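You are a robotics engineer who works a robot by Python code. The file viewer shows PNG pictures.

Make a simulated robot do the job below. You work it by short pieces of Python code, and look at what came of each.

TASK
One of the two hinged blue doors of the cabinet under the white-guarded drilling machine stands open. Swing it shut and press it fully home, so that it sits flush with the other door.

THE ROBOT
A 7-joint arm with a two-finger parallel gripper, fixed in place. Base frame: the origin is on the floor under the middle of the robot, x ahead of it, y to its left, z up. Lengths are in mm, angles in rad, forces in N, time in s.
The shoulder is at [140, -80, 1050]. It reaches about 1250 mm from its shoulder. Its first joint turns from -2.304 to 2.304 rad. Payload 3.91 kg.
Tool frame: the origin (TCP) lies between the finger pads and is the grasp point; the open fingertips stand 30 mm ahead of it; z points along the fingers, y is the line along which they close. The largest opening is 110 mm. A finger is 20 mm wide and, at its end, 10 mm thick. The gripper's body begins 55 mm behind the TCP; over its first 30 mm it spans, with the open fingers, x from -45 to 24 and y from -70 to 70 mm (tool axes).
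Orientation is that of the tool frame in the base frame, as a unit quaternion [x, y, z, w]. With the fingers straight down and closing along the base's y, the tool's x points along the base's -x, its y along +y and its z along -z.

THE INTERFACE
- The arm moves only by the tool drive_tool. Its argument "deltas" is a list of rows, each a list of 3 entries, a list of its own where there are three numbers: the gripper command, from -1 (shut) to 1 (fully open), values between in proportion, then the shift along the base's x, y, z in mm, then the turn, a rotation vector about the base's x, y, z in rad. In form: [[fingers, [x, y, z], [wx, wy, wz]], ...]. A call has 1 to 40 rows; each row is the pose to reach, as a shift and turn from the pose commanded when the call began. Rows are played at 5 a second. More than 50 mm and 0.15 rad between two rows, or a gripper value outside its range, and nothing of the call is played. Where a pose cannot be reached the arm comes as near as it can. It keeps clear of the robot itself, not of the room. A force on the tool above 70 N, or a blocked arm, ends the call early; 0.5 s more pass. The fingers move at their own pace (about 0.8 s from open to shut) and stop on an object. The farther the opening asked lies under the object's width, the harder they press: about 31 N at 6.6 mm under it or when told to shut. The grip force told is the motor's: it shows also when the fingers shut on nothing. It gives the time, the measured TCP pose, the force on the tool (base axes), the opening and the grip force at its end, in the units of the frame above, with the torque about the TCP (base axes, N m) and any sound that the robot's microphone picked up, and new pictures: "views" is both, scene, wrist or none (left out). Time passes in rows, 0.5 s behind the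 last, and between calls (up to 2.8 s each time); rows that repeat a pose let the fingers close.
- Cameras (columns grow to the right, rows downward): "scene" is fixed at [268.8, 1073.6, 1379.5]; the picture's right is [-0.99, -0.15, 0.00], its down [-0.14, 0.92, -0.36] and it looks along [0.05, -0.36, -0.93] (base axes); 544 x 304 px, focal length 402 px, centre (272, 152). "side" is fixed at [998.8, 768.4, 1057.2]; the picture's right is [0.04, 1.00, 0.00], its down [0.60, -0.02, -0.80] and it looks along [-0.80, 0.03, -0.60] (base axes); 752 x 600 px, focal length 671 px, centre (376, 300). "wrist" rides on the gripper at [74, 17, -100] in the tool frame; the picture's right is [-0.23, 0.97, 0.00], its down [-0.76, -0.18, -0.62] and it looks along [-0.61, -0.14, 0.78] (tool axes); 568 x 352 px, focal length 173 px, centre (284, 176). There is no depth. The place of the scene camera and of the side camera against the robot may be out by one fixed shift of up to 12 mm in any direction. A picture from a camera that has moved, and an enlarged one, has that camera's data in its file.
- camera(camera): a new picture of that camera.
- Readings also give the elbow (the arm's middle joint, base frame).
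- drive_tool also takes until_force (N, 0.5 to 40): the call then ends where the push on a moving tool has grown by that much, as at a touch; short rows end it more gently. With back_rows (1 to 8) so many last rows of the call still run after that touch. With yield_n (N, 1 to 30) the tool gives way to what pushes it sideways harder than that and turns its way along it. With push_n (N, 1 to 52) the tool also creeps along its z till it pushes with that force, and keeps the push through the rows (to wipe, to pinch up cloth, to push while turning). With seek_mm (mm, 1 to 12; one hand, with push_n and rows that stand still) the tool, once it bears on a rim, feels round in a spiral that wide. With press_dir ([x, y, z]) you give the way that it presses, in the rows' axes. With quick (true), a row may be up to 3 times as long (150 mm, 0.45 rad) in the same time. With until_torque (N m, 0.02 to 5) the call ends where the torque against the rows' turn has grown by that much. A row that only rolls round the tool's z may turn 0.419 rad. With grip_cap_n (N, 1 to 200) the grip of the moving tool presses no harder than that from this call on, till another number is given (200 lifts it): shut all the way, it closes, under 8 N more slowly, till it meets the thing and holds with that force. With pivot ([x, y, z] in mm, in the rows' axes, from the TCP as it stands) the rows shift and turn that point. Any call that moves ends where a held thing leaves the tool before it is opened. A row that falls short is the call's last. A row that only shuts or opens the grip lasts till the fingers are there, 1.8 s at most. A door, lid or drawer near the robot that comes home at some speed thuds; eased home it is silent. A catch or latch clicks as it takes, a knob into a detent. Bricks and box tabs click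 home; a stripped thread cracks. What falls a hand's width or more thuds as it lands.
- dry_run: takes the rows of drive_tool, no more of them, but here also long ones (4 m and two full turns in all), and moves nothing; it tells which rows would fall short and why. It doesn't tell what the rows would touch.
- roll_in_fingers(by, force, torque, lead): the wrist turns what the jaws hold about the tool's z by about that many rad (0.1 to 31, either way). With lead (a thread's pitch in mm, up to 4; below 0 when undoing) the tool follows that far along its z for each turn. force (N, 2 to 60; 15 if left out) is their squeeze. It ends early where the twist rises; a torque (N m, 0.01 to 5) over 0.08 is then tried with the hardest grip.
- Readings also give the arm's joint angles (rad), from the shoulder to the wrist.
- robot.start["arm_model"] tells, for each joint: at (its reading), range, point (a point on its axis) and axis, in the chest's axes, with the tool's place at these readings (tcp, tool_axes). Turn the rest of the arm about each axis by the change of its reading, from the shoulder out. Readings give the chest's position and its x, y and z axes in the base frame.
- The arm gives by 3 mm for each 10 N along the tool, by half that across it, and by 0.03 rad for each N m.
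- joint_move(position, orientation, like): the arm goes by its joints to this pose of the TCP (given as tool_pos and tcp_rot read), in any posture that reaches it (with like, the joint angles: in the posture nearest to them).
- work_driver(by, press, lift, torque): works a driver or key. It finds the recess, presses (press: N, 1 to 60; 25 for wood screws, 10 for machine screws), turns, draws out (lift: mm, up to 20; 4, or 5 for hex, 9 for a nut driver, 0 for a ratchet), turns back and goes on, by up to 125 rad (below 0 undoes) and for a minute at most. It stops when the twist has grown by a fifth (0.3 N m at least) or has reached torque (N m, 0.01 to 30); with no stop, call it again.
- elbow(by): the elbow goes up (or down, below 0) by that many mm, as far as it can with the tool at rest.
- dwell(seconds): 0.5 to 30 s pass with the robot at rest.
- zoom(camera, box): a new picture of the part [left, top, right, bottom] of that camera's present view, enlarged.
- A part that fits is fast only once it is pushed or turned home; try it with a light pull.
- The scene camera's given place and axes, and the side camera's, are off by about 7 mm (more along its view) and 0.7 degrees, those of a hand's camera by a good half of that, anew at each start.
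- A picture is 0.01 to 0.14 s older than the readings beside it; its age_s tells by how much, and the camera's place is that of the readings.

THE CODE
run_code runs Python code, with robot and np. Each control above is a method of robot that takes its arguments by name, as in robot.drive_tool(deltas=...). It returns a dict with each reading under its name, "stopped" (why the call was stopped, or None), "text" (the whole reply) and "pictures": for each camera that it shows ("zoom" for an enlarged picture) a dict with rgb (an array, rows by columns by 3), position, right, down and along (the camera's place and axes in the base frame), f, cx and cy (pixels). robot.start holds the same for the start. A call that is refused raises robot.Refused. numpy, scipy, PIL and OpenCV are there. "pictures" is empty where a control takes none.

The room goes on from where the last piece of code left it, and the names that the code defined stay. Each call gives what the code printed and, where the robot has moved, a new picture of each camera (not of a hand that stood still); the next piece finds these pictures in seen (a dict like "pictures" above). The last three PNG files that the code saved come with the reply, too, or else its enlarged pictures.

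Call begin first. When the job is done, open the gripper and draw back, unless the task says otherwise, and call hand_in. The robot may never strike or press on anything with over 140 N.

Request:
begin()

```text
The code runs in /workdir/runs/start0.
clock: 0.0
tool_pos: [-36.8, 533.4, 671.3]
tcp_rot: [0.001, 1.0, 0.001, 0.0]
ft_force: [-0.4, 0.2, 0.3]
moment: [-0.02, -0.02, 0.01]
width: 110.0
gripper_force: 0.1
joint angles: [-1.792, 0.918, 0.072, 1.943, -0.202, 0.288, 2.03]
elbow: [36.0, 364.6, 1341.9]
chest position: [140.9, 1.5, 1050.0]
chest axes: [[1.0, 0.0002, 0.0], [-0.0002, 1.0, 0.0], [0.0, 0.0, 1.0]]
at 0 s; pictures: scene, wrist, side
```

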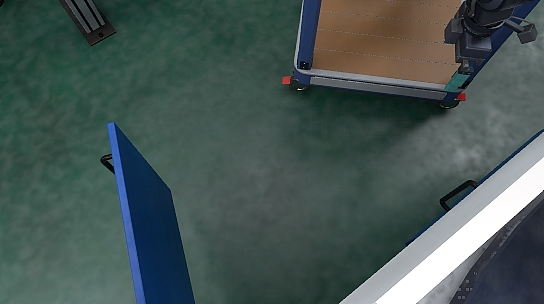

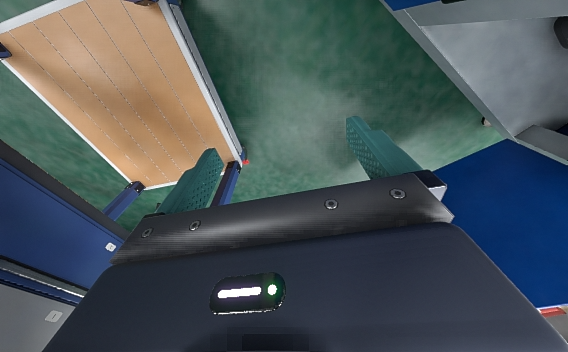

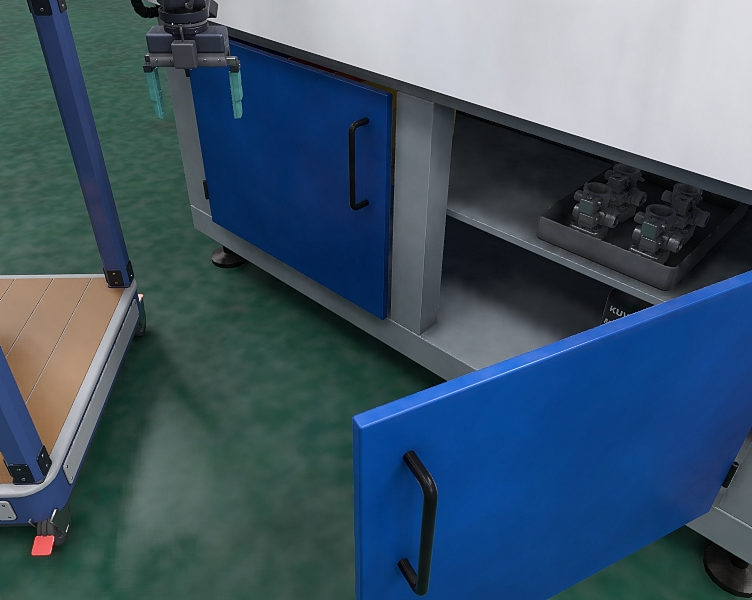

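```python
import numpy as np
from PIL import Image
np.set_printoptions(precision=4, suppress=True)
S=robot.start
for k,v in S.items():
    if k!='pictures': print(k, v)
for n,p in S['pictures'].items():
    print(n,{k:v for k,v in p.items() if k!='rgb'})
    im=Image.fromarray(p['rgb']); im.resize((im.width*2,im.height*2),Image.LANCZOS).save(f'{n}0.png')
```

```text
stopped None
text clock: 0.0
tool_pos: [-36.8, 533.4, 671.3]
tcp_rot: [0.001, 1.0, 0.001, 0.0]
ft_force: [-0.4, 0.2, 0.3]
moment: [-0.02, -0.02, 0.01]
width: 110.0
gripper_force: 0.1
joint angles: [-1.792, 0.918, 0.072, 1.943, -0.202, 0.288, 2.03]
elbow: [36.0, 364.6, 1341.9]
chest position: [140.9, 1.5, 1050.0]
chest axes: [[1.0, 0.0002, 0.0], [-0.0002, 1.0, 0.0], [0.0, 0.0, 1.0]]
clock 0.0
tool_pos [-36.8, 533.4, 671.3]
tcp_rot [0.001, 1.0, 0.001, 0.0]
ft_force [-0.4, 0.2, 0.3]
moment [-0.02, -0.02, 0.01]
width 110.0
gripper_force 0.1
joint angles [-1.792, 0.918, 0.072, 1.943, -0.202, 0.288, 2.03]
elbow [36.0, 364.6, 1341.9]
chest position [140.9, 1.5, 1050.0]
chest axes [[1.0, 0.0002, 0.0], [-0.0002, 1.0, 0.0], [0.0, 0.0, 1.0]]
arm_model {'at': [-1.79298, 0.91857, 0.07173, 1.94203, -0.20228, 0.28763, 2.03052], 'range': [[-2.25147, 2.25147], [-1.46608, 2.05949], [-2.56563, 2.56563], [0.03491, 2.56563], [-2.86234, 2.86234], [-2.00713, 2.00713], [-3.00197, 3.00197]], 'point': [[0.0, -80.0, -169.8], [0.0, -80.0, 0.2], [-28.4, 45.7, 98.7], [-103.8, 364.8, 293.1], [-134.5, 446.9, 152.3], [-177.2, 533.2, -173.2], [-177.2, 533.2, -243.2]], 'axis': [[0.0, 0.0, -1.0], [-0.9754, -0.2204, 0.0], [-0.1752, 0.7752, 0.607], [-0.9633, -0.2623, 0.0569], [-0.1259, 0.2543, -0.9589], [-0.8961, -0.4439, -0.0001], [0.0, 0.0001, -1.0]], 'slides': [False, False, False, False, False, False, False], 'tcp': [-177.2, 533.2, -378.2],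 'tool_axes': [[-1.0, -0.0001, 0.0], [-0.0001, 1.0, 0.0001], [0.0, 0.0001, -1.0]]}
scene {'position': array([ 268.8, 1073.6, 1379.5]), 'right': array([-0.9891, -0.147 ,  0.    ]), 'down': array([-0.137 ,  0.922 , -0.3622]), 'along': array([ 0.0532, -0.3583, -0.9321]), 'f': 402.2, 'cx': 272.0, 'cy': 152.0, 'age_s': 0.133}
wrist {'position': array([-111.5,  551.1,  772.2]), 'right': array([0.2259, 0.9741, 0.0003]), 'down': array([ 0.7616, -0.1769,  0.6233]), 'along': array([ 0.6073, -0.1406, -0.7819]), 'f': 172.9, 'cx': 284.0, 'cy': 176.0, 'age_s': 0.117}
side {'position': array([ 998.8,  768.4, 1057.2]), 'right': array([0.036 , 0.9994, 0.    ]), 'down': array([ 0.5952, -0.0214, -0.8033]), 'along': array([-0.8028,  0.0289, -0.5956]), 'f': 670.7, 'cx': 376.0, 'cy': 300.0, 'age_s': 0.118}
at 0 s; pictures: scene0.png, wrist0.png, side0.png
```

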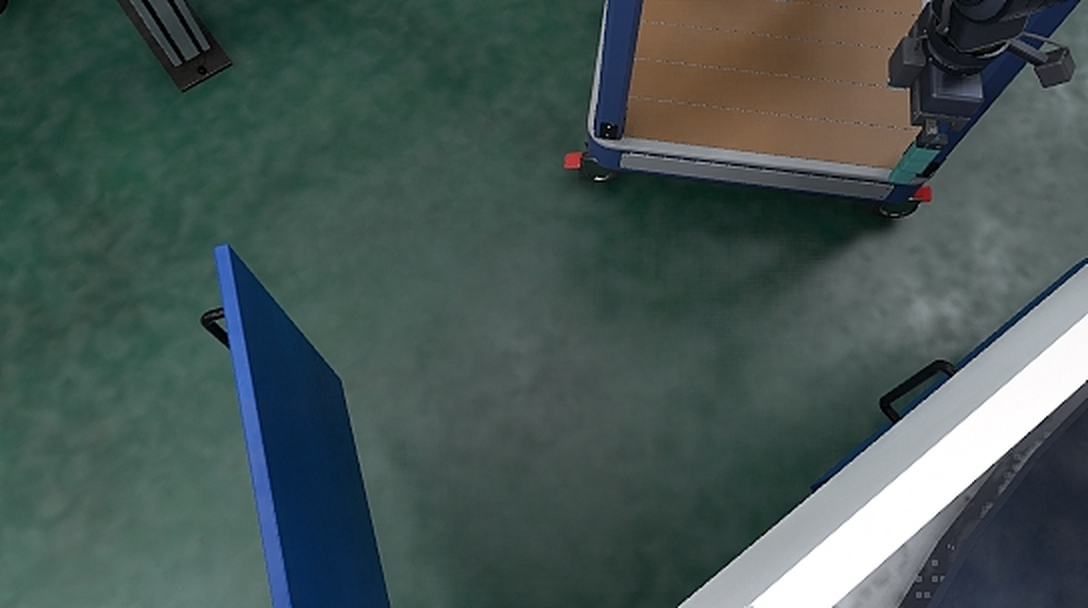

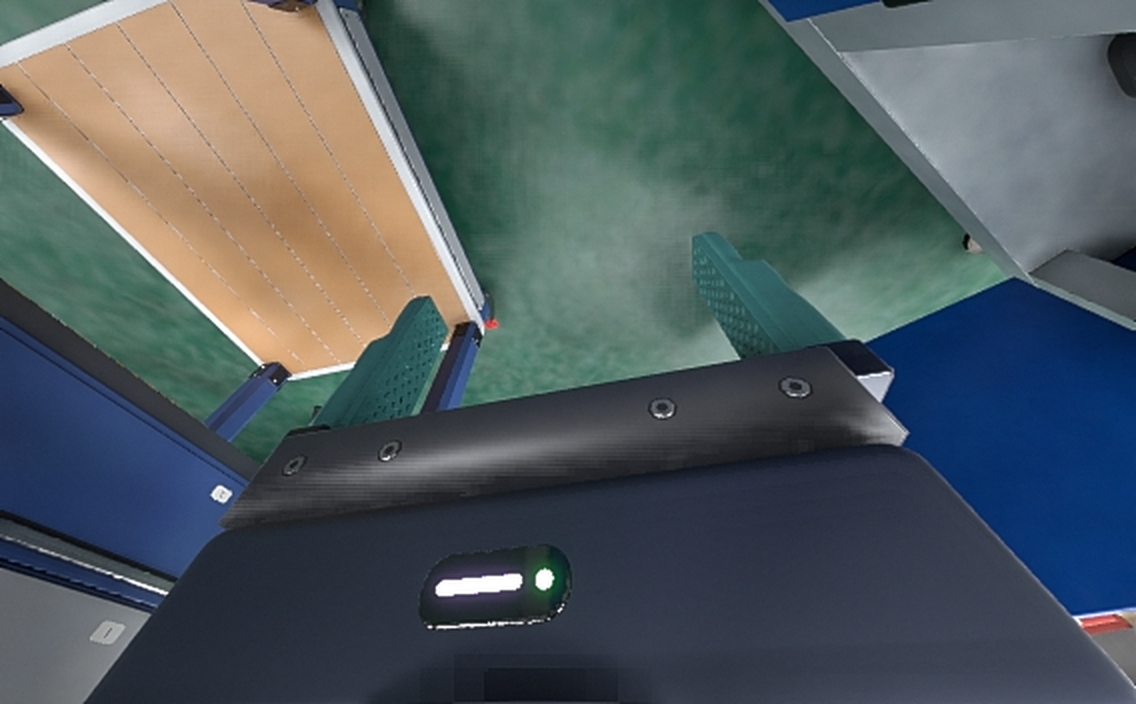

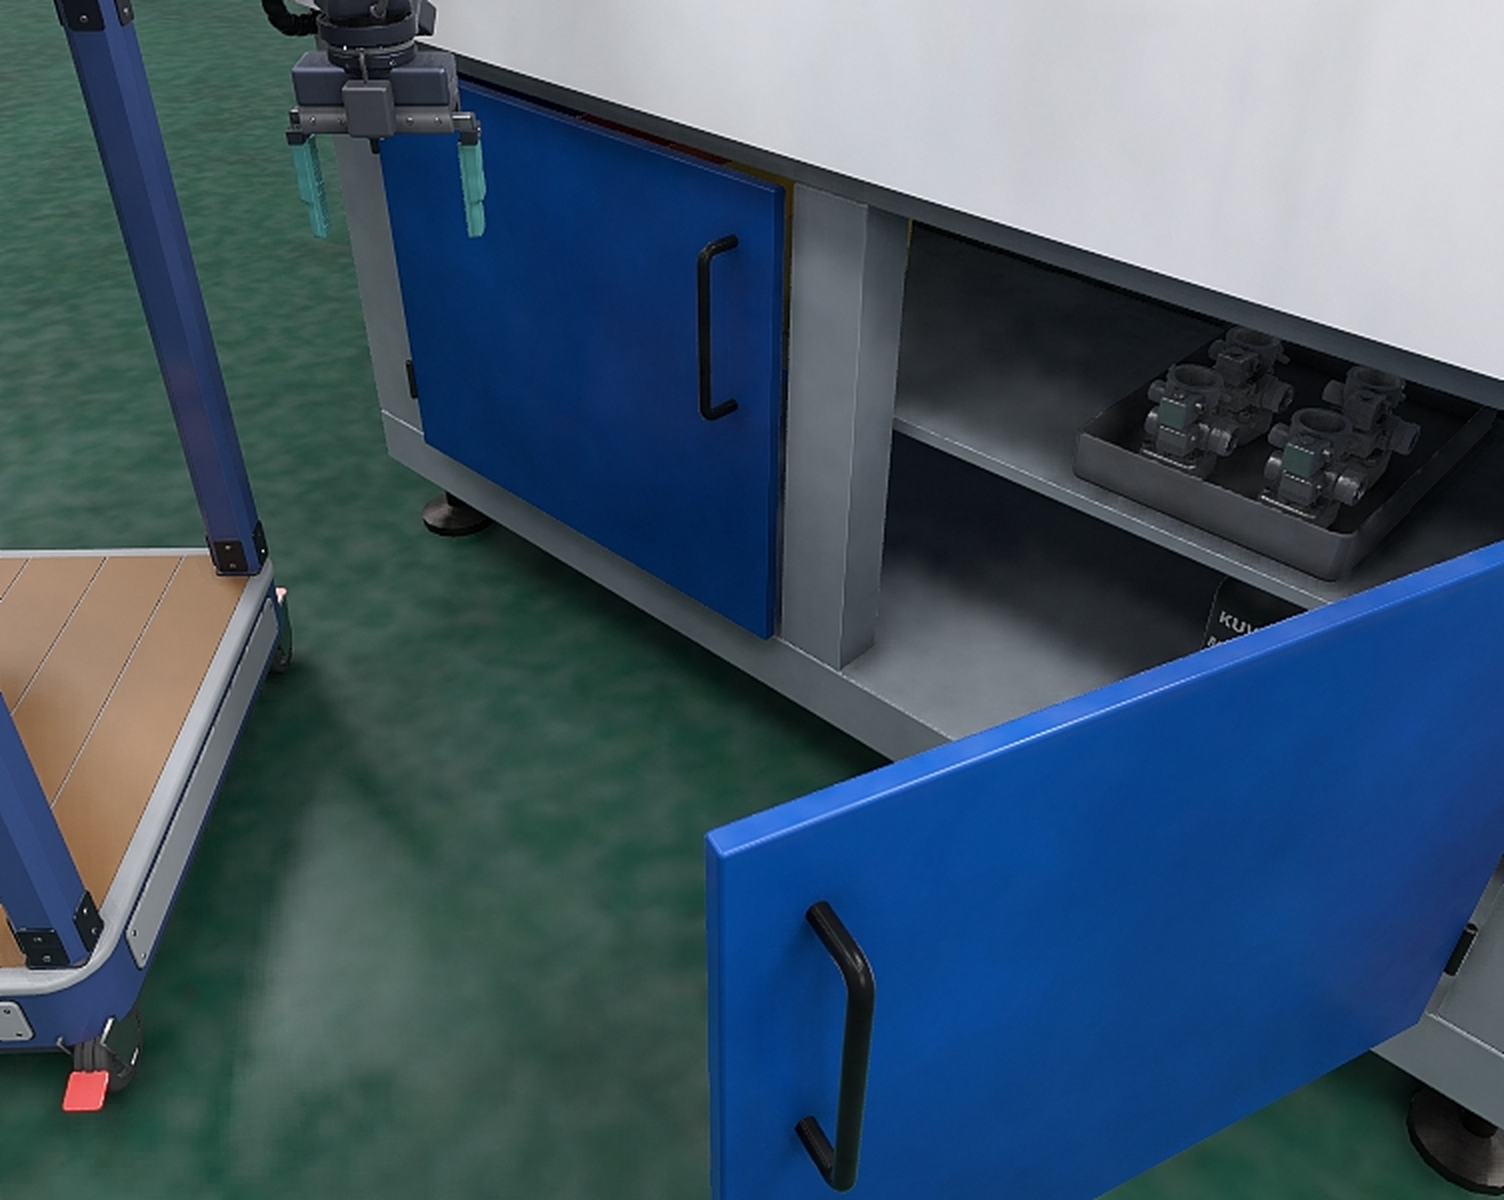

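```python
P0=S['pictures']
def ray(p,u,v):
    d=p['along']+p['right']*(u-p['cx'])/p['f']+p['down']*(v-p['cy'])/p['f']
    return np.array(p['position'],float), d/np.linalg.norm(d)
def tri(*rs):
    A=np.zeros((3,3));b=np.zeros(3)
    for o,d in rs:
        M=np.eye(3)-np.outer(d,d);A+=M;b+=M@o
    x=np.linalg.solve(A,b)
    return x,[round(float(np.linalg.norm(np.cross(x-o,d))),1) for o,d in rs]
def atz(r,z):
    o,d=r; return o+d*(z-o[2])/d[2]
def proj(p,X):
    d=np.array(X,float)-p['position']; z=d@p['along']
    return np.array([p['cx']+p['f']*(d@p['right'])/z, p['cy']+p['f']*(d@p['down'])/z])
sc,sd,wr=P0['scene'],P0['side'],P0['wrist']
print('outer top',tri(ray(sc,107.5,123),ray(sd,360.5,427.5)))
print('inner top',tri(ray(sc,114.5,122),ray(sd,353,417.5)))
print('closed handle top bend',tri(ray(sc,471,182),ray(sd,351.5,127)))
print('closed handle bottom bend',tri(ray(sc,442,202),ray(sd,352.5,206)))
print('closed door bottom corner',tri(ray(sc,406,244.5),ray(sd,383.5,319),ray(wr,393,10)))
print('trolley red',tri(ray(sc,286,80.5),ray(sd,43,545),ray(wr,246,162)))
z1=robot.zoom(camera='scene',box=[70,100,206,220])['pictures']['zoom']
z2=robot.zoom(camera='side',box=[632,400,752,600])['pictures']['zoom']
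z3=robot.zoom(camera='side',box=[320,60,480,360])['pictures']['zoom']
for z in (z1,z2,z3): print({k:(v if k!='rgb' else v.shape) for k,v in z.items()})
```

```text
outer top (array([638.0124, 776.6886, 662.0522]), [7.9, 7.9])
inner top (array([625.853 , 771.3295, 660.3867]), [8.4, 8.4])
closed handle top bend (array([-92.3148, 773.8793, 610.4252]), [8.8, 8.8])
closed handle bottom bend (array([-95.3119, 774.1   , 456.842 ]), [10.5, 10.5])
closed door bottom corner (array([-102.1546,  831.2976,  180.8614]), [13.4, 10.6, 4.4])
trolley red (array([326.3753, 250.3263,  49.5626]), [15.6, 18.6, 7.3])
{'position': array([ 268.8, 1073.6, 1379.5]), 'right': array([-0.9891, -0.147 ,  0.    ]), 'down': array([-0.137 ,  0.922 , -0.3622]), 'along': array([ 0.0532, -0.3583, -0.9321]), 'f': 1019.0, 'cx': 611.5, 'cy': 131.7, 'age_s': 0.133, 'rgb': (304, 544, 3)}
{'position': array([ 998.8,  768.4, 1057.2]), 'right': array([0.036 , 0.9994, 0.    ]), 'down': array([ 0.5952, -0.0214, -0.8033]), 'along': array([-0.8028,  0.0289, -0.5956]), 'f': 2012.2, 'cx': -376.0, 'cy': -300.0, 'age_s': 0.118, 'rgb': (600, 752, 3)}
{'position': array([ 998.8,  768.4, 1057.2]), 'right': array([0.036 , 0.9994, 0.    ]), 'down': array([ 0.5952, -0.0214, -0.8033]), 'along': array([-0.8028,  0.0289, -0.5956]), 'f': 1341.5, 'cx': 328.0, 'cy': 480.0, 'age_s': 0.118, 'rgb': (600, 752, 3)}
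at 0 s; pictures: 002_zoom.png, 003_zoom.png, 004_zoom.png
```

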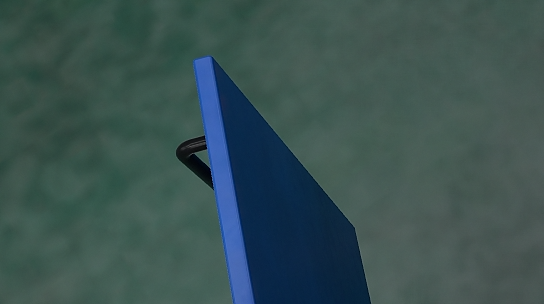

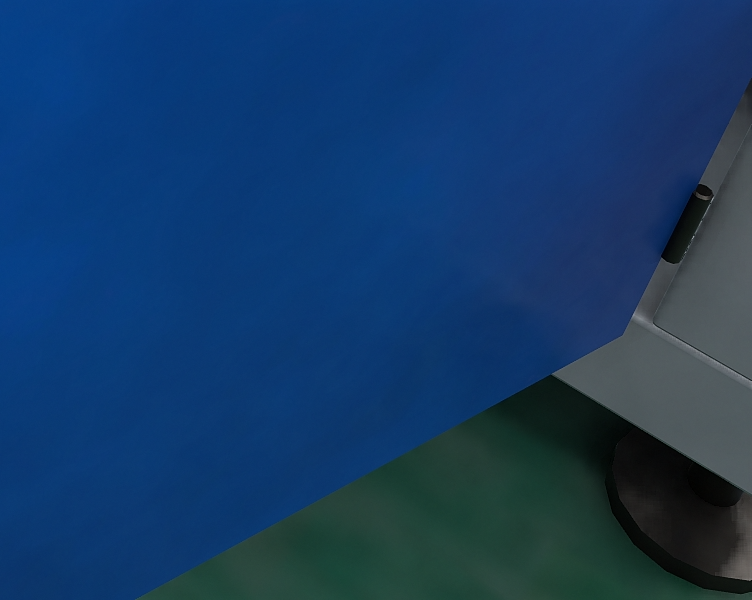

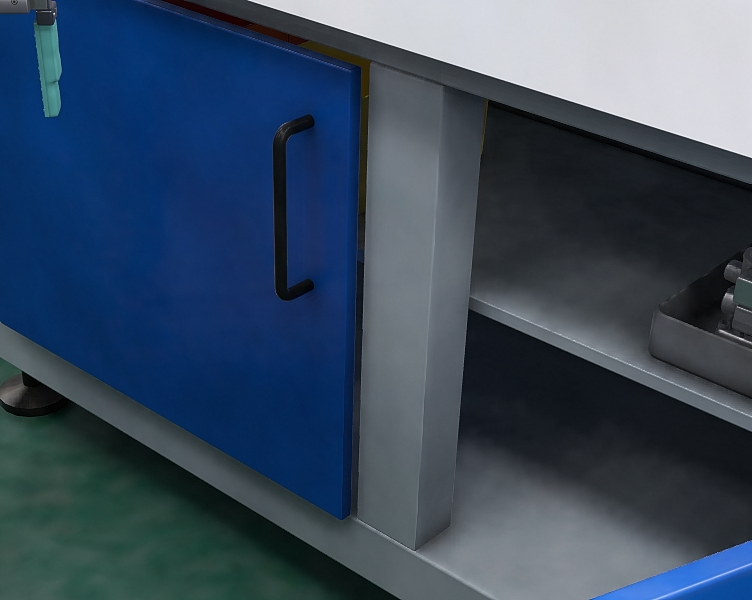

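```python
for zb in (170,180,190):
    print('zb',zb)
    for n,uv in dict(closed_hinge_bot=(212.5,220.5),closed_free_bot=(383.5,319),open_hinge_bot=(709,511.5),open_bot_mid=(548,600),post_l=(389,318),post_r=(420.5,333.5),post_back=(437,322),sill_r=(752,528)).items():
        print('  ',n,atz(ray(sd,*uv),zb))
    print('  scene open bot free',atz(ray(sc,170.5,190),zb),atz(ray(sc,194,304),zb))
    print('  wrist open bot hinge',atz(ray(wr,508,139),zb),atz(ray(wr,434,170),zb), 'closed',atz(ray(wr,393,10),zb))
for zt in (655,662,670):
    print('zt',zt)
    for n,uv in dict(closed_top_free=(387,94),closed_top_l=(230,42),open_top_free=(360.5,427.5),open_top_r=(752,284),open_top_r_in=(752,271)).items():
        print('  ',n,atz(ray(sd,*uv),zt))
    print('  scene',atz(ray(sc,107.5,123),zt),atz(ray(sc,136,304),zt),atz(ray(sc,114.5,122),zt),atz(ray(sc,145,304),zt))
    print('  scene closed',atz(ray(sc,544,129),zt),atz(ray(sc,478,183),zt))
print('TCP proj', proj(sd,S['tool_pos']), proj(sd,np.array(S['tool_pos'])+[0,55,-30]), proj(sd,np.array(S['tool_pos'])+[0,-55,-30]))
print('TCP proj', proj(sc,S['tool_pos']), proj(sc,np.array(S['tool_pos'])+[0,55,-30]), proj(sc,np.array(S['tool_pos'])+[0,-55,-30]))
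```

```text
zb 170
   closed_hinge_bot [-565.2489  392.1738  170.    ]
   closed_free_bot [-128.2649  825.0296  170.    ]
   open_hinge_bot [ 374.6305 1310.1273  170.    ]
   open_bot_mid [ 508.8542 1024.4786  170.    ]
   post_l [-131.3035  836.9668  170.    ]
   post_r [-76.7462 899.7794 170.    ]
   post_back [-113.8596  938.2844  170.    ]
   sill_r [ 406.1423 1362.7054  170.    ]
  scene open bot free [631.614  780.5978 170.    ] [ 487.446  1094.7035  170.    ]
  wrist open bot hinge [ 373.5958 1314.1371  170.    ] [ 470.8945 1083.8439  170.    ] closed [-103.4253  831.8085  170.    ]
zb 180
   closed_hinge_bot [-547.6199  396.4144  180.    ]
   closed_free_bot [-115.5613  824.3913  180.    ]
   open_hinge_bot [ 381.6658 1304.0213  180.    ]
   open_bot_mid [ 514.3765 1021.5922  180.    ]
   post_l [-118.5656  836.1939  180.    ]
   post_r [-64.6232 898.2986 180.    ]
   post_back [-101.3183  936.3696  180.    ]
   sill_r [ 412.8224 1356.0068  180.    ]
  scene open bot free [628.6143 783.0203 180.    ] [ 485.6383 1094.529   180.    ]
  wrist open bot hinge [ 365.5404 1301.4662  180.    ] [ 461.2234 1074.9973  180.    ] closed [-103.5593  827.1472  180.    ]
zb 190
   closed_hinge_bot [-529.9909  400.655   190.    ]
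   closed_free_bot [-102.8577  823.753   190.    ]
   open_hinge_bot [ 388.7011 1297.9152  190.    ]
   open_bot_mid [ 519.8989 1018.7059  190.    ]
   post_l [-105.8278  835.4211  190.    ]
   post_r [-52.5003 896.8177 190.    ]
   post_back [-88.7771 934.4547 190.    ]
   sill_r [ 419.5025 1349.3081  190.    ]
  scene open bot free [625.6146 785.4428 190.    ] [ 483.8306 1094.3546  190.    ]
  wrist open bot hinge [ 357.485  1288.7954  190.    ] [ 451.5523 1066.1507  190.    ] closed [-103.6934  822.4858  190.    ]
zt 655
   closed_top_free [-136.7857  828.1914  655.    ]
   closed_top_l [-460.1523  515.2004  655.    ]
   open_top_free [627.6786 769.3328 655.    ]
   open_top_r [ 442.833 1179.842  655.   ]
   open_top_r_in [ 419.1259 1191.5614  655.    ]
  scene [642.7482 781.9906 655.    ] [ 496.4411 1100.6083  655.    ] [629.613  777.8175 655.    ] [ 481.4405 1098.3789  655.    ]
  scene closed [-214.425   667.8313  655.    ] [-81.3383 800.0104 655.    ]
zt 662
   closed_top_free [-117.0217  827.1508  662.    ]
   closed_top_l [-434.7603  519.6071  662.    ]
   open_top_free [634.1377 769.3166 662.    ]
   open_top_r [ 452.5092 1172.6812  662.    ]
   open_top_r_in [ 429.2147 1184.1966  662.    ]
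  scene [639.1351 784.8081 662.    ] [ 494.2417 1100.3474  662.    ] [626.1269 780.6753 662.    ] [ 479.386  1098.1395  662.    ]
  scene closed [-209.7561  671.7518  662.    ] [-77.9554 802.6538 662.    ]
zt 670
   closed_top_free [-94.4342 825.9615 670.    ]
   closed_top_l [-405.7408  524.6434  670.    ]
   open_top_free [641.5195 769.298  670.    ]
   open_top_r [ 463.5677 1164.4973  670.    ]
   open_top_r_in [ 440.7448 1175.7797  670.    ]
  scene [635.006  788.0281 670.    ] [ 491.7281 1100.0492  670.    ] [622.1428 783.9413 670.    ] [ 477.038  1097.8659  670.    ]
  scene closed [-204.4203  676.2323  670.    ] [-74.0891 805.6748 670.    ]
TCP proj [202.8973 108.3073] [240.3635 126.0965] [171.0973 127.0547]
TCP proj [455.3167  56.0921] [449.6817  86.3141] [449.1174  43.1515]
at 0 s; pictures: none, as the robot has not moved
```

```python
from scipy.spatial.transform import Rotation as Rot, Slerp
print('post foot',atz(ray(sc,95,25),0), atz(ray(sc,102,38),0), atz(ray(sc,0,3),0))
st={'pos':np.array(S['tool_pos'],float),'R':Rot.from_quat(S['tcp_rot']),'g':1.0}
def frame(z,xh):
    z=np.array(z,float);z/=np.linalg.norm(z)
    x=np.array(xh,float);x=x-z*(x@z);x/=np.linalg.norm(x)
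    return Rot.from_matrix(np.c_[x,np.cross(z,x),z])
def rows_for(way,g=None,step=25,rstep=0.08):
    g=st['g'] if g is None else g
    rows=[];p,R=st['pos'],st['R']
    for p1,R1 in way:
        p1=np.array(p1,float)
        n=max(1,int(np.ceil(max(np.linalg.norm(p1-p)/step,(R1*R.inv()).magnitude()/rstep))))
        sl=Slerp([0,1],Rot.concatenate([R,R1]))
        for i in range(1,n+1):
            t=i/n
            rows.append([g,(p+(p1-p)*t-st['pos']).tolist(),(sl(t)*st['R'].inv()).as_rotvec().tolist()])
        p,R=p1,R1
    return rows
def show(r):
    print({k:r.get(k) for k in ('clock','tool_pos','tcp_rot','ft_force','moment','width','joint angles','elbow','stopped')})
    for l in r['text'].split('\n'):
        if not any(l.startswith(k) for k in ('clock','tool_pos','tcp_rot','ft_force','moment','width','gripper_force','joint angles','elbow','chest')): print('  >',l)
def go(way,g=None,step=25,rstep=0.08,**kw):
    rows=rows_for(way,g,step,rstep)
    r=robot.drive_tool(deltas=rows,**kw)
    if g is not None: st['g']=g
    err=np.linalg.norm(np.array(r['tool_pos'])-np.array(way[-1][0]))
    if r['stopped'] or err>6:
        st['pos']=np.array(r['tool_pos'],float);st['R']=Rot.from_quat(r['tcp_rot'])
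    else:
        st['pos']=np.array(way[-1][0],float);st['R']=way[-1][1]
    show(r);return r
H=np.array([378,1305,0.])
def dfr(a):
    a=np.radians(a);return np.array([np.cos(a),np.sin(a),0]),np.array([np.sin(a),-np.cos(a),0])
r0,m0=dfr(-64);print(r0,m0)
Z=np.array([0,0,1.])
t=np.radians(25)
R1=frame(-np.sin(t)*r0-np.cos(t)*Z,-r0)
R1b=frame(-np.sin(t)*r0-np.cos(t)*Z,m0)
for R in (R1,R1b):
    way=[([0,540,780],st['R']),([400,620,800],R),(H+r0*560-m0*50+Z*790,R),(H+r0*560-m0*50+Z*665,R)]
    print(way[-1][0])
    print(robot.dry_run(deltas=rows_for(way,step=60,rstep=0.2))['text'])
```

```text
post foot [1165.8418   87.1483    0.    ] [1117.1849  146.3809    0.    ] [1604.9811   35.4926    0.    ]
[ 0.4384 -0.8988  0.    ] [-0.8988 -0.4384  0.    ]
[668.4275 823.5939 665.    ]
every row is in reach
[668.4275 823.5939 665.    ]
every row is in reach
at 0 s; pictures: scene, wrist, side
```

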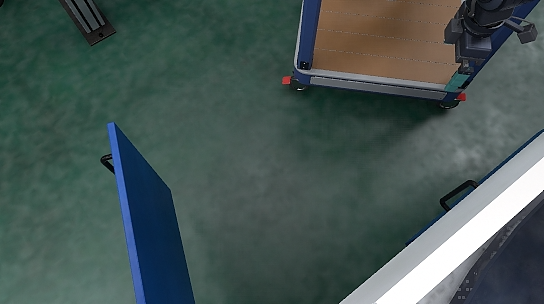

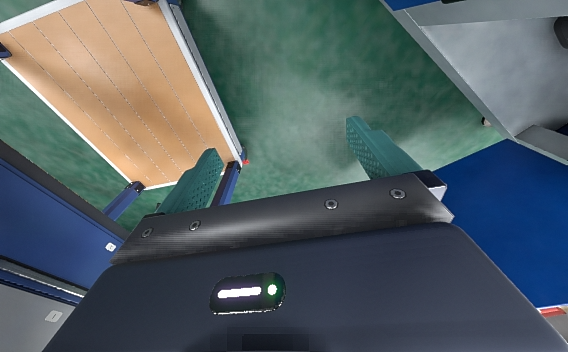

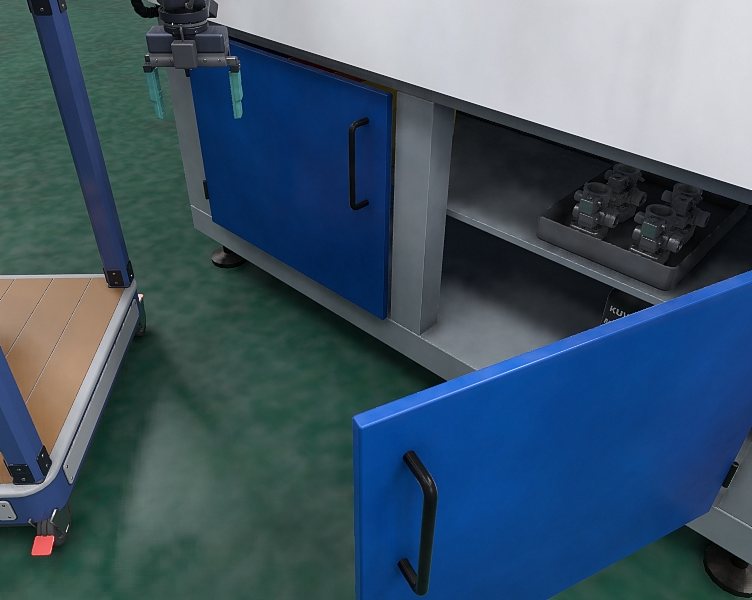

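```python
r=go([([0,540,780],st['R']),([400,640,800],R1)],step=30,rstep=0.09,views='none')
```

```text
{'clock': 4.3, 'tool_pos': [399.9, 640.6, 801.0], 'tcp_rot': [0.518, 0.828, 0.112, -0.183], 'ft_force': [-0.7, -0.8, 0.5], 'moment': [-0.02, 0.01, -0.01], 'width': 110.0, 'joint angles': [-0.84, 0.843, 0.394, 1.815, 0.229, 0.272, 1.977], 'elbow': [414.0, 251.4, 1380.0], 'stopped': None}
  > joints allow a turn about the tool's z of: [1.745, -6.109]
at 4 s; pictures: scene, wrist, side
```

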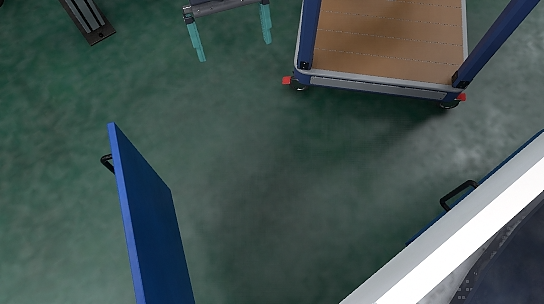

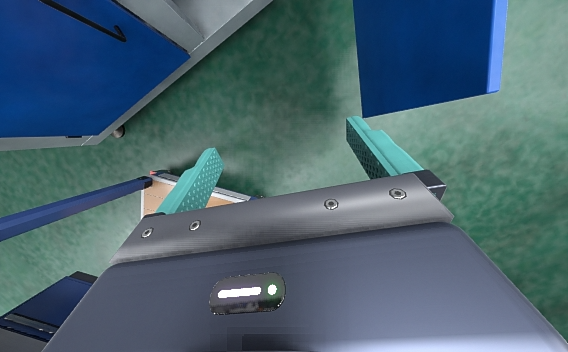

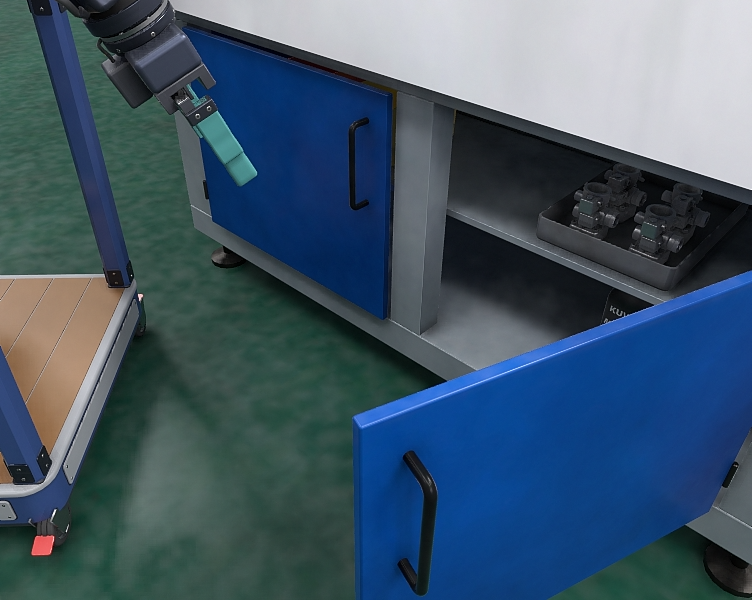

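```python
W1=seen['wrist']
print('top outer',tri(ray(sc,107.5,123),ray(sd,360.5,427.5),ray(W1,499.5,91.5)))
print('top inner',tri(ray(sc,114.5,122),ray(sd,353,417.5),ray(W1,487,93)))
print('bot inner',tri(ray(sc,170.5,190),ray(W1,363,117)))
r=go([(H+r0*560-m0*55+Z*780,R1)],g=-1,step=25,views='none')
```

```text
top outer (array([635.4888, 777.3734, 659.388 ]), [8.1, 8.5, 3.9])
top inner (array([623.2338, 772.3641, 658.1666]), [8.3, 9.3, 4.1])
bot inner (array([624.3528, 783.7414, 182.2088]), [3.4, 3.4])
{'clock': 7.7, 'tool_pos': [673.5, 827.5, 780.1], 'tcp_rot': [0.517, 0.828, 0.112, -0.184], 'ft_force': [-0.6, 0.2, 0.3], 'moment': [-0.04, 0.03, 0.01], 'width': 0.2, 'joint angles': [-0.881, 1.344, 0.272, 0.67, 0.152, 0.948, 1.958], 'elbow': [472.1, 339.3, 1128.8], 'stopped': None}
  > joints allow a turn about the tool's z of: [1.222, -5.236]
at 8 s; pictures: scene, wrist, side
```

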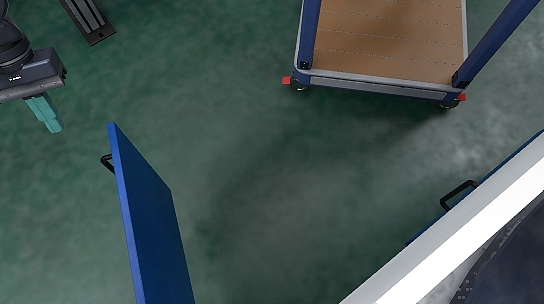

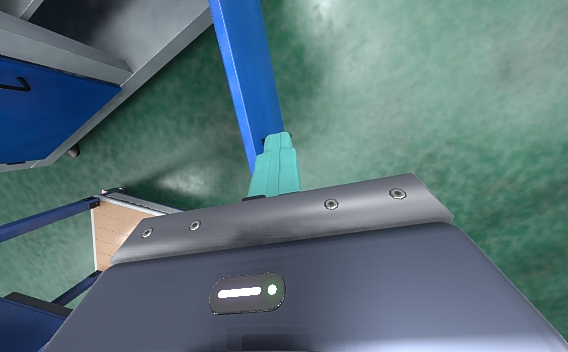

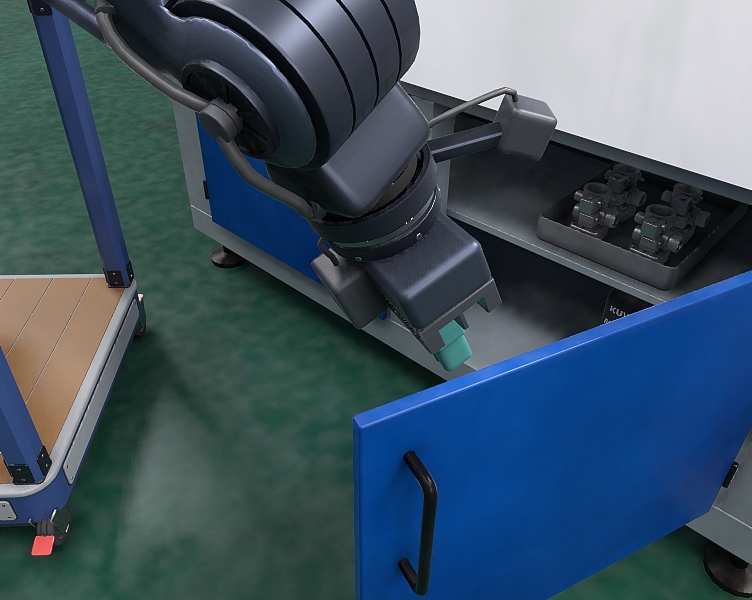

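```python
W2=seen['wrist']
def onplane(r,p,n):
    o,d=r; return o+d*((np.array(p)-o)@n)/(d@n)
F=np.array([635.5,777,659.5])
for uv in ((409,451),(410,457),(404,565),(360.5,427.5)):
    X=onplane(ray(sd,*uv),F,m0);print(uv,X,(X-H)@r0)
print('handle bend',tri(ray(sc,102,159),ray(sd,430,488)))
print('tip side',proj(seen['side'],st['pos']+st['R'].apply([0,0,30])),'scene',proj(seen['scene'],st['pos']+st['R'].apply([0,0,30])))
print('wrist top edge',atz(ray(W2,252,170),659.5),atz(ray(W2,222,0),659.5),atz(ray(W2,210,0),659.5))
r=go([(H+r0*555-m0*45+Z*700,R1),(H+r0*555-m0*40+Z*666,R1)],step=15,until_force=6,views='none')
```

```text
(409, 451) [619.3707 810.0701 615.5247] 550.6500114061561
(410, 457) [618.8115 811.2165 607.1513] 549.3744751833657
(404, 565) [619.373  810.0652 445.3   ] 550.6553814424643
(360.5, 427.5) [639.2537 769.3037 667.5445] 596.0067162565103
handle bend (array([653.5892, 833.6331, 604.8862]), [8.9, 8.9])
tip side [460.7902 368.3194] scene [ 62.483  125.4249]
wrist top edge [621.5787 785.475  659.5   ] [545.1982 978.8834 659.5   ] [530.5454 976.1421 659.5   ]
{'clock': 12.8, 'tool_pos': [657.4, 824.7, 667.4], 'tcp_rot': [0.518, 0.828, 0.113, -0.185], 'ft_force': [-0.8, -0.2, -0.1], 'moment': [0.0, 0.01, 0.02], 'width': 0.2, 'joint angles': [-0.897, 1.473, 0.269, 0.634, 0.164, 0.855, 1.92], 'elbow': [469.5, 351.7, 1059.0], 'stopped': None}
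  > joints allow a turn about the tool's z of: [1.222, -5.236]
at 13 s; pictures: scene, wrist, side
```

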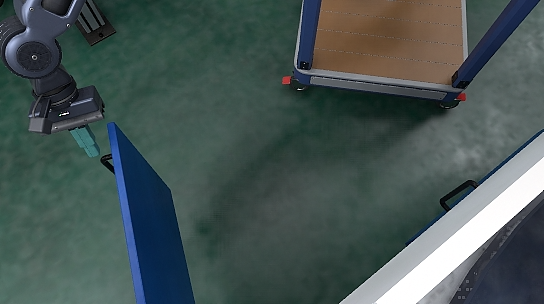

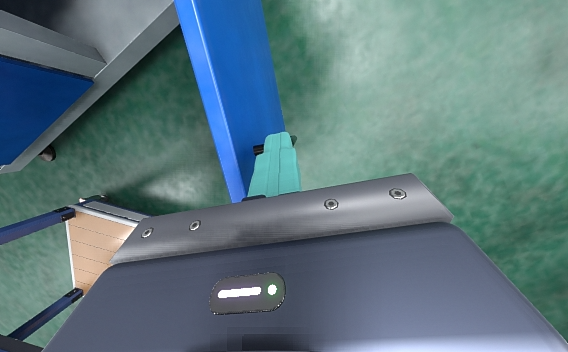

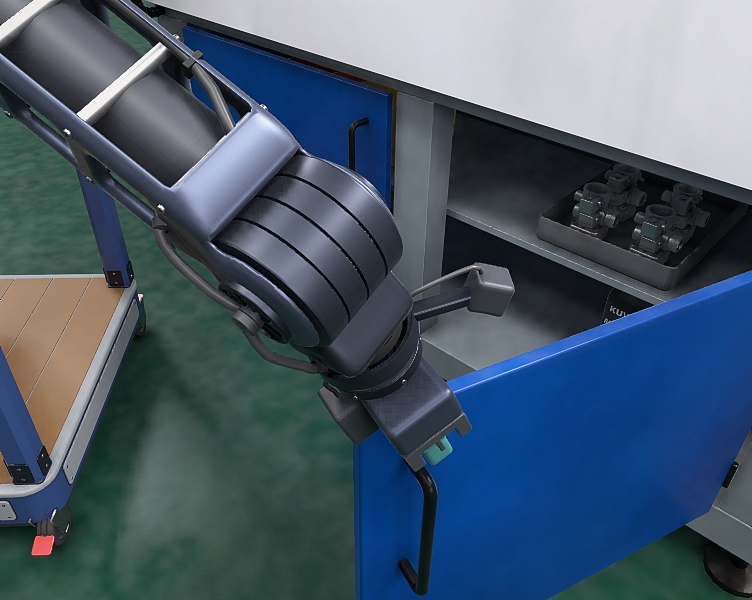

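```python
def pose1(a,off=10,rad=552,z=661):
    r_,m_=dfr(a)
    return (H+r_*rad-m_*off+Z*z, frame(-np.sin(t)*r_-np.cos(t)*Z,-r_))
way=[pose1(-64,35),pose1(-64,10)]+[pose1(a) for a in np.arange(-65,-74.1,-1)]
r=go(way,step=10,until_force=15,views='none')
```

```text
{'clock': 18.5, 'tool_pos': [539.6, 777.1, 662.9], 'tcp_rot': [0.586, 0.781, 0.129, -0.173], 'ft_force': [0.0, -0.1, 2.7], 'moment': [-0.04, 0.02, 0.01], 'width': 0.2, 'joint angles': [-0.935, 1.23, 0.239, 1.215, 0.25, 0.431, 2.059], 'elbow': [442.4, 348.0, 1189.0], 'stopped': None}
  > joints allow a turn about the tool's z of: [1.396, -5.934]
at 18 s; pictures: scene, wrist, side
```

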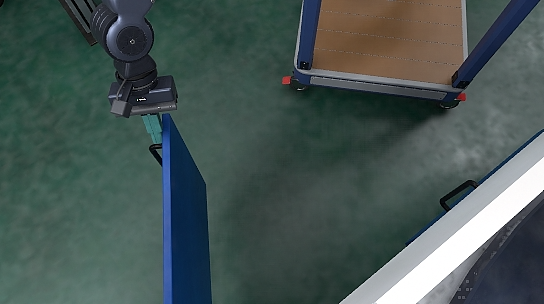

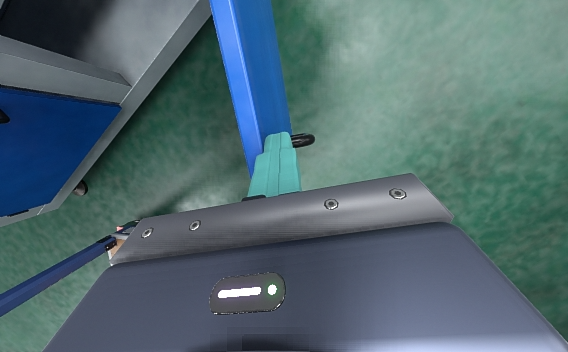

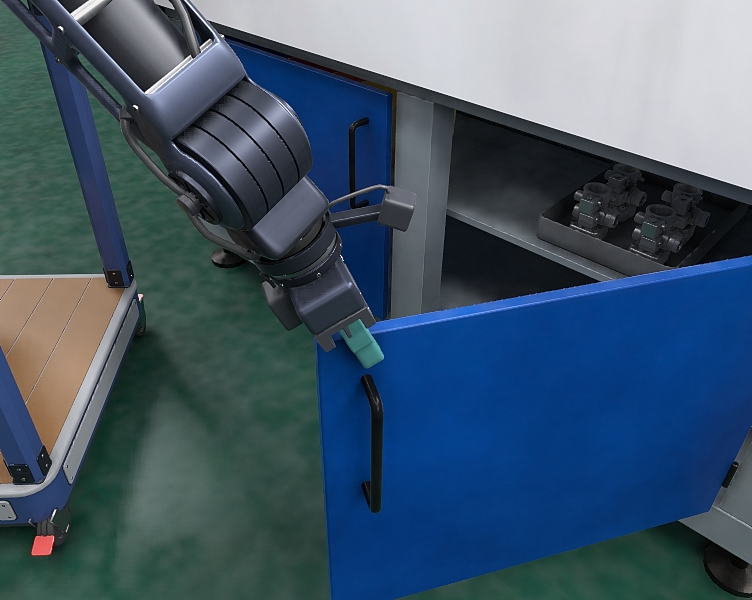

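```python
def pose1b(a):
    p,_=pose1(a); _,R=pose1(max(a,-88)); return p,R
way=[pose1b(a) for a in np.arange(-75,-112.1,-1)]
print(len(rows_for(way,step=12)))
r=go(way,step=12,until_force=15,views='none')
```

```text
38
{'clock': 34.0, 'tool_pos': [179.2, 788.6, 661.4], 'tcp_rot': [0.676, 0.704, 0.151, -0.157], 'ft_force': [-0.5, 0.3, -0.1], 'moment': [-0.01, 0.0, 0.02], 'width': 0.2, 'joint angles': [-1.52, 1.089, -0.005, 1.543, 0.545, 0.086, 2.515], 'elbow': [162.9, 420.4, 1261.7], 'stopped': None}
  > joints allow a turn about the tool's z of: [1.047, -6.283]
at 34 s; pictures: scene, wrist, side
```

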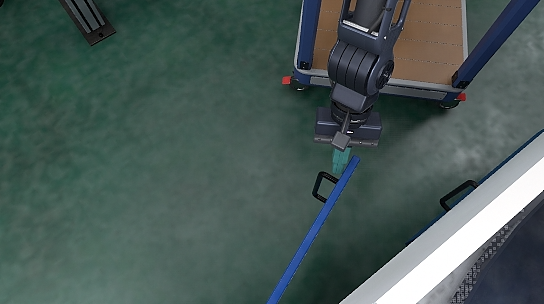

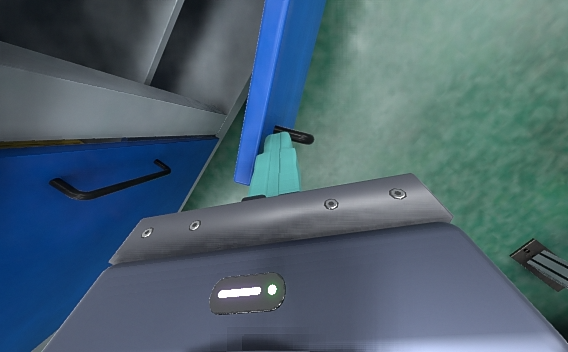

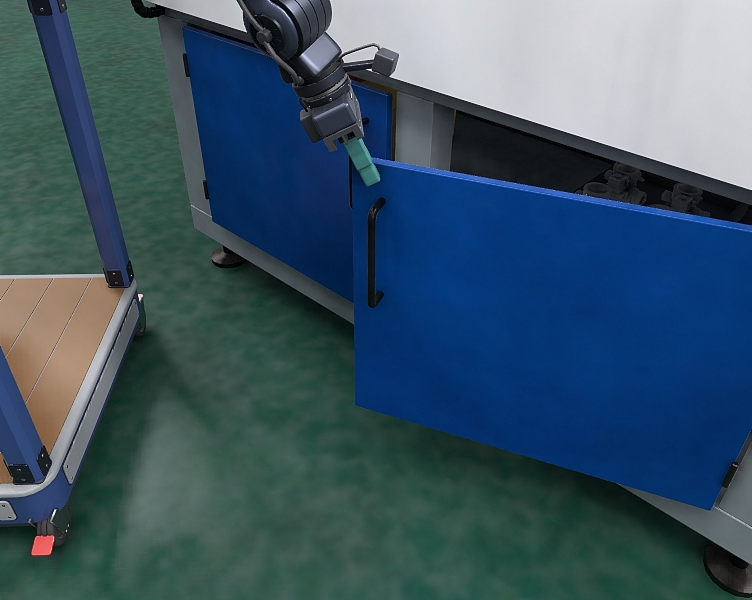

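```python
s3,d3,W3=seen['scene'],seen['side'],seen['wrist']
print('free top outer',tri(ray(s3,353.5,155.5),ray(W3,249,185)))
A=atz(ray(s3,353.5,155.5),660);B=atz(ray(s3,267.5,304),660);print(A,B,np.degrees(np.arctan2(*(A-B)[1::-1])))
A0=atz(ray(sc,107.5,123),660);B0=atz(ray(sc,136,304),660)
k=np.linalg.solve(np.c_[(B-A)[:2],-(B0-A0)[:2]],(A0-A)[:2]);print('lines meet',A+(B-A)*k[0])
print('side bottom',atz(ray(d3,356,404),182),atz(ray(d3,710,510),182))
print('closed door side',atz(ray(d3,183,27),665),atz(ray(d3,387,94),665))
# lower edge of the white body: intersect planes from the two cameras
def plane(p,a,b):
    n=np.cross(ray(p,*a)[1],ray(p,*b)[1]);return np.array(p['position']),n/np.linalg.norm(n)
pl=plane(sc,(339,304),(544,135))
for uv in ((208,20),(480,106),(752,192)): print('white edge',onplane(ray(sd,*uv),*pl))
rc,mc=dfr(-135.5)
e=np.radians(25)
R2=frame(mc*np.cos(e)-Z*np.sin(e),Z)
z2v=R2.apply([0,0,1])
def pose2(a,off=0,rad=465,z=585):
    r_,m_=dfr(a)
    return (H+r_*rad-m_*off+Z*z-z2v*30,R2)
ra,ma=dfr(-112)
way=[(st['pos']-ma*90+Z*20,st['R']),pose2(-112,110,480,650),pose2(-112,30)]+[pose2(a) for a in (-115,-120,-125,-130,-135.5,-138)]
for w in way: print(w[0])
print(robot.dry_run(deltas=rows_for(way,step=50,rstep=0.15))['text'])
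```

```text
free top outer (array([157.3945, 788.9923, 681.4089]), [1.0, 1.0])
[154.6196 781.2124 660.    ] [ 277.2075 1068.0729  660.    ] -113.13911190557552
lines meet [ 389.2893 1330.3488  660.    ]
side bottom [134.0278 763.2715 182.    ] [ 380.4472 1305.5223  182.    ]
closed door side [-542.1438  403.4308  665.    ] [-108.5514  826.7048  665.    ]
white edge [-400.2683  488.0048  713.8083]
white edge [ 65.0038 951.4823 707.2883]
white edge [ 332.4675 1217.9142  703.5402]
[263.9355 755.7339 681.    ]
[319.2362 799.3523 662.6785]
[250.6806 843.2286 597.6785]
[200.5397 864.1741 597.6785]
[164.5572 882.9055 597.6785]
[130.3441 904.7016 597.6785]
[ 98.1609 929.3966 597.6785]
[ 65.3957 959.6845 597.6785]
[ 51.4948 974.4615 597.6785]
every row is in reach
at 34 s; pictures: scene, wrist, side
```

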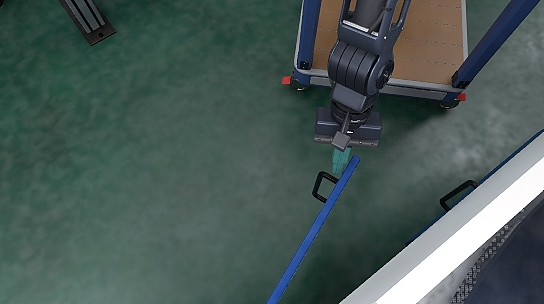

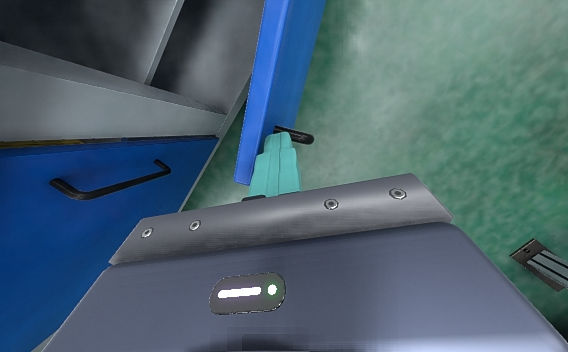

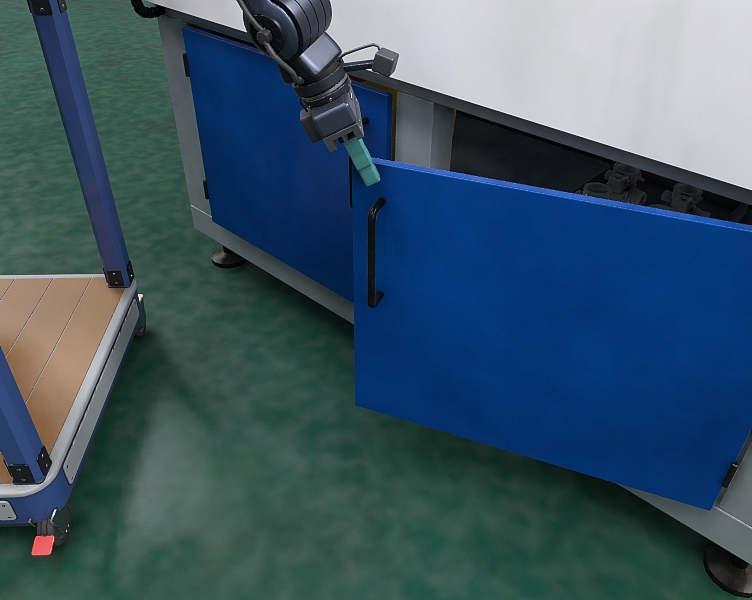

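```python
e=np.radians(18)
def pose2(a,off=0,rad=455,z=585):
    r_,m_=dfr(a)
    _,mh=dfr(min(max(a,-135.5),-118))
    R=frame(mh*np.cos(e)-Z*np.sin(e),Z)
    return (H+r_*rad-m_*off+Z*z-R.apply([0,0,30]),R)
way=[(st['pos']-ma*90+Z*20,st['R']),pose2(-112,100,470,650),pose2(-112,50)]
full=way+[pose2(a) for a in (-112,-115,-120,-125,-130,-135.5,-138)]
d=robot.dry_run(deltas=rows_for(full,step=50,rstep=0.15))['text'];print(d)
if 'every row' in d:
    print(len(rows_for(way,step=20,rstep=0.06)))
    r=go(way,step=20,rstep=0.06,views='none')
```

```text
every row is in reach
32
{'clock': 41.1, 'tool_pos': [278.2, 851.3, 594.9], 'tcp_rot': [0.195, 0.786, 0.141, -0.569], 'ft_force': [-0.4, 0.3, -0.5], 'moment': [0.0, 0.02, 0.0], 'width': 0.2, 'joint angles': [-0.766, 1.897, 1.292, 0.892, -0.168, 0.869, 1.288], 'elbow': [475.3, 304.0, 862.4], 'stopped': None}
  > joints allow a turn about the tool's z of: [2.094, -4.363]
at 41 s; pictures: scene, wrist, side
```

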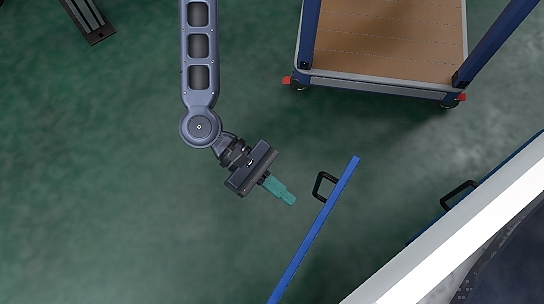

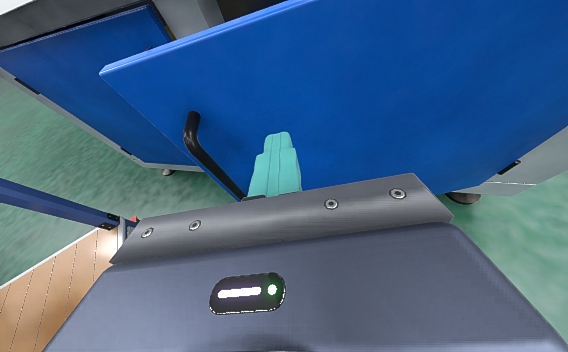

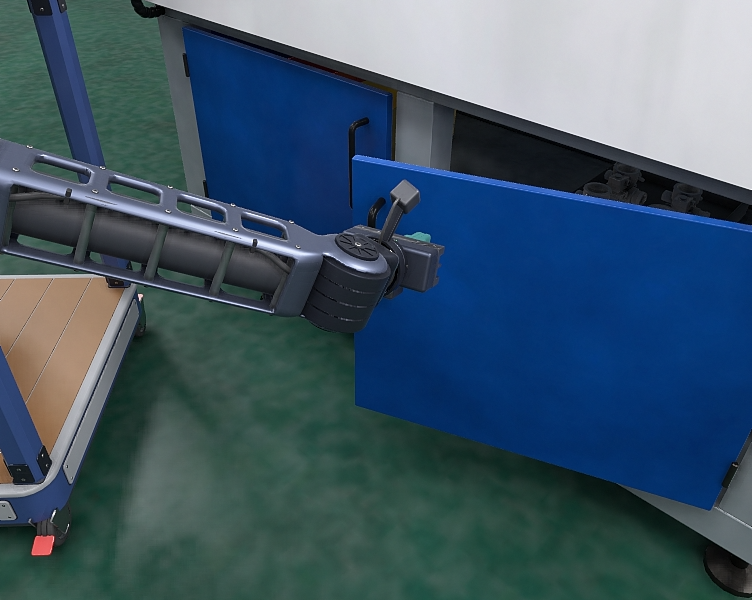

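```python
way=[pose2(-112,10)]+[pose2(a) for a in np.arange(-113,-130.1,-1)]
r=go(way,step=10,until_force=12,views='none')
```

```text
{'clock': 49.3, 'tool_pos': [106.3, 936.5, 595.2], 'tcp_rot': [0.275, 0.762, 0.198, -0.551], 'ft_force': [0.2, -0.1, 0.5], 'moment': [0.01, -0.01, 0.01], 'width': 0.2, 'joint angles': [-0.995, 1.918, 1.34, 0.871, -0.068, 0.487, 1.325], 'elbow': [376.7, 368.5, 858.6], 'stopped': None}
  > joints allow a turn about the tool's z of: [2.094, 0.0]
at 49 s; pictures: scene, wrist, side
```

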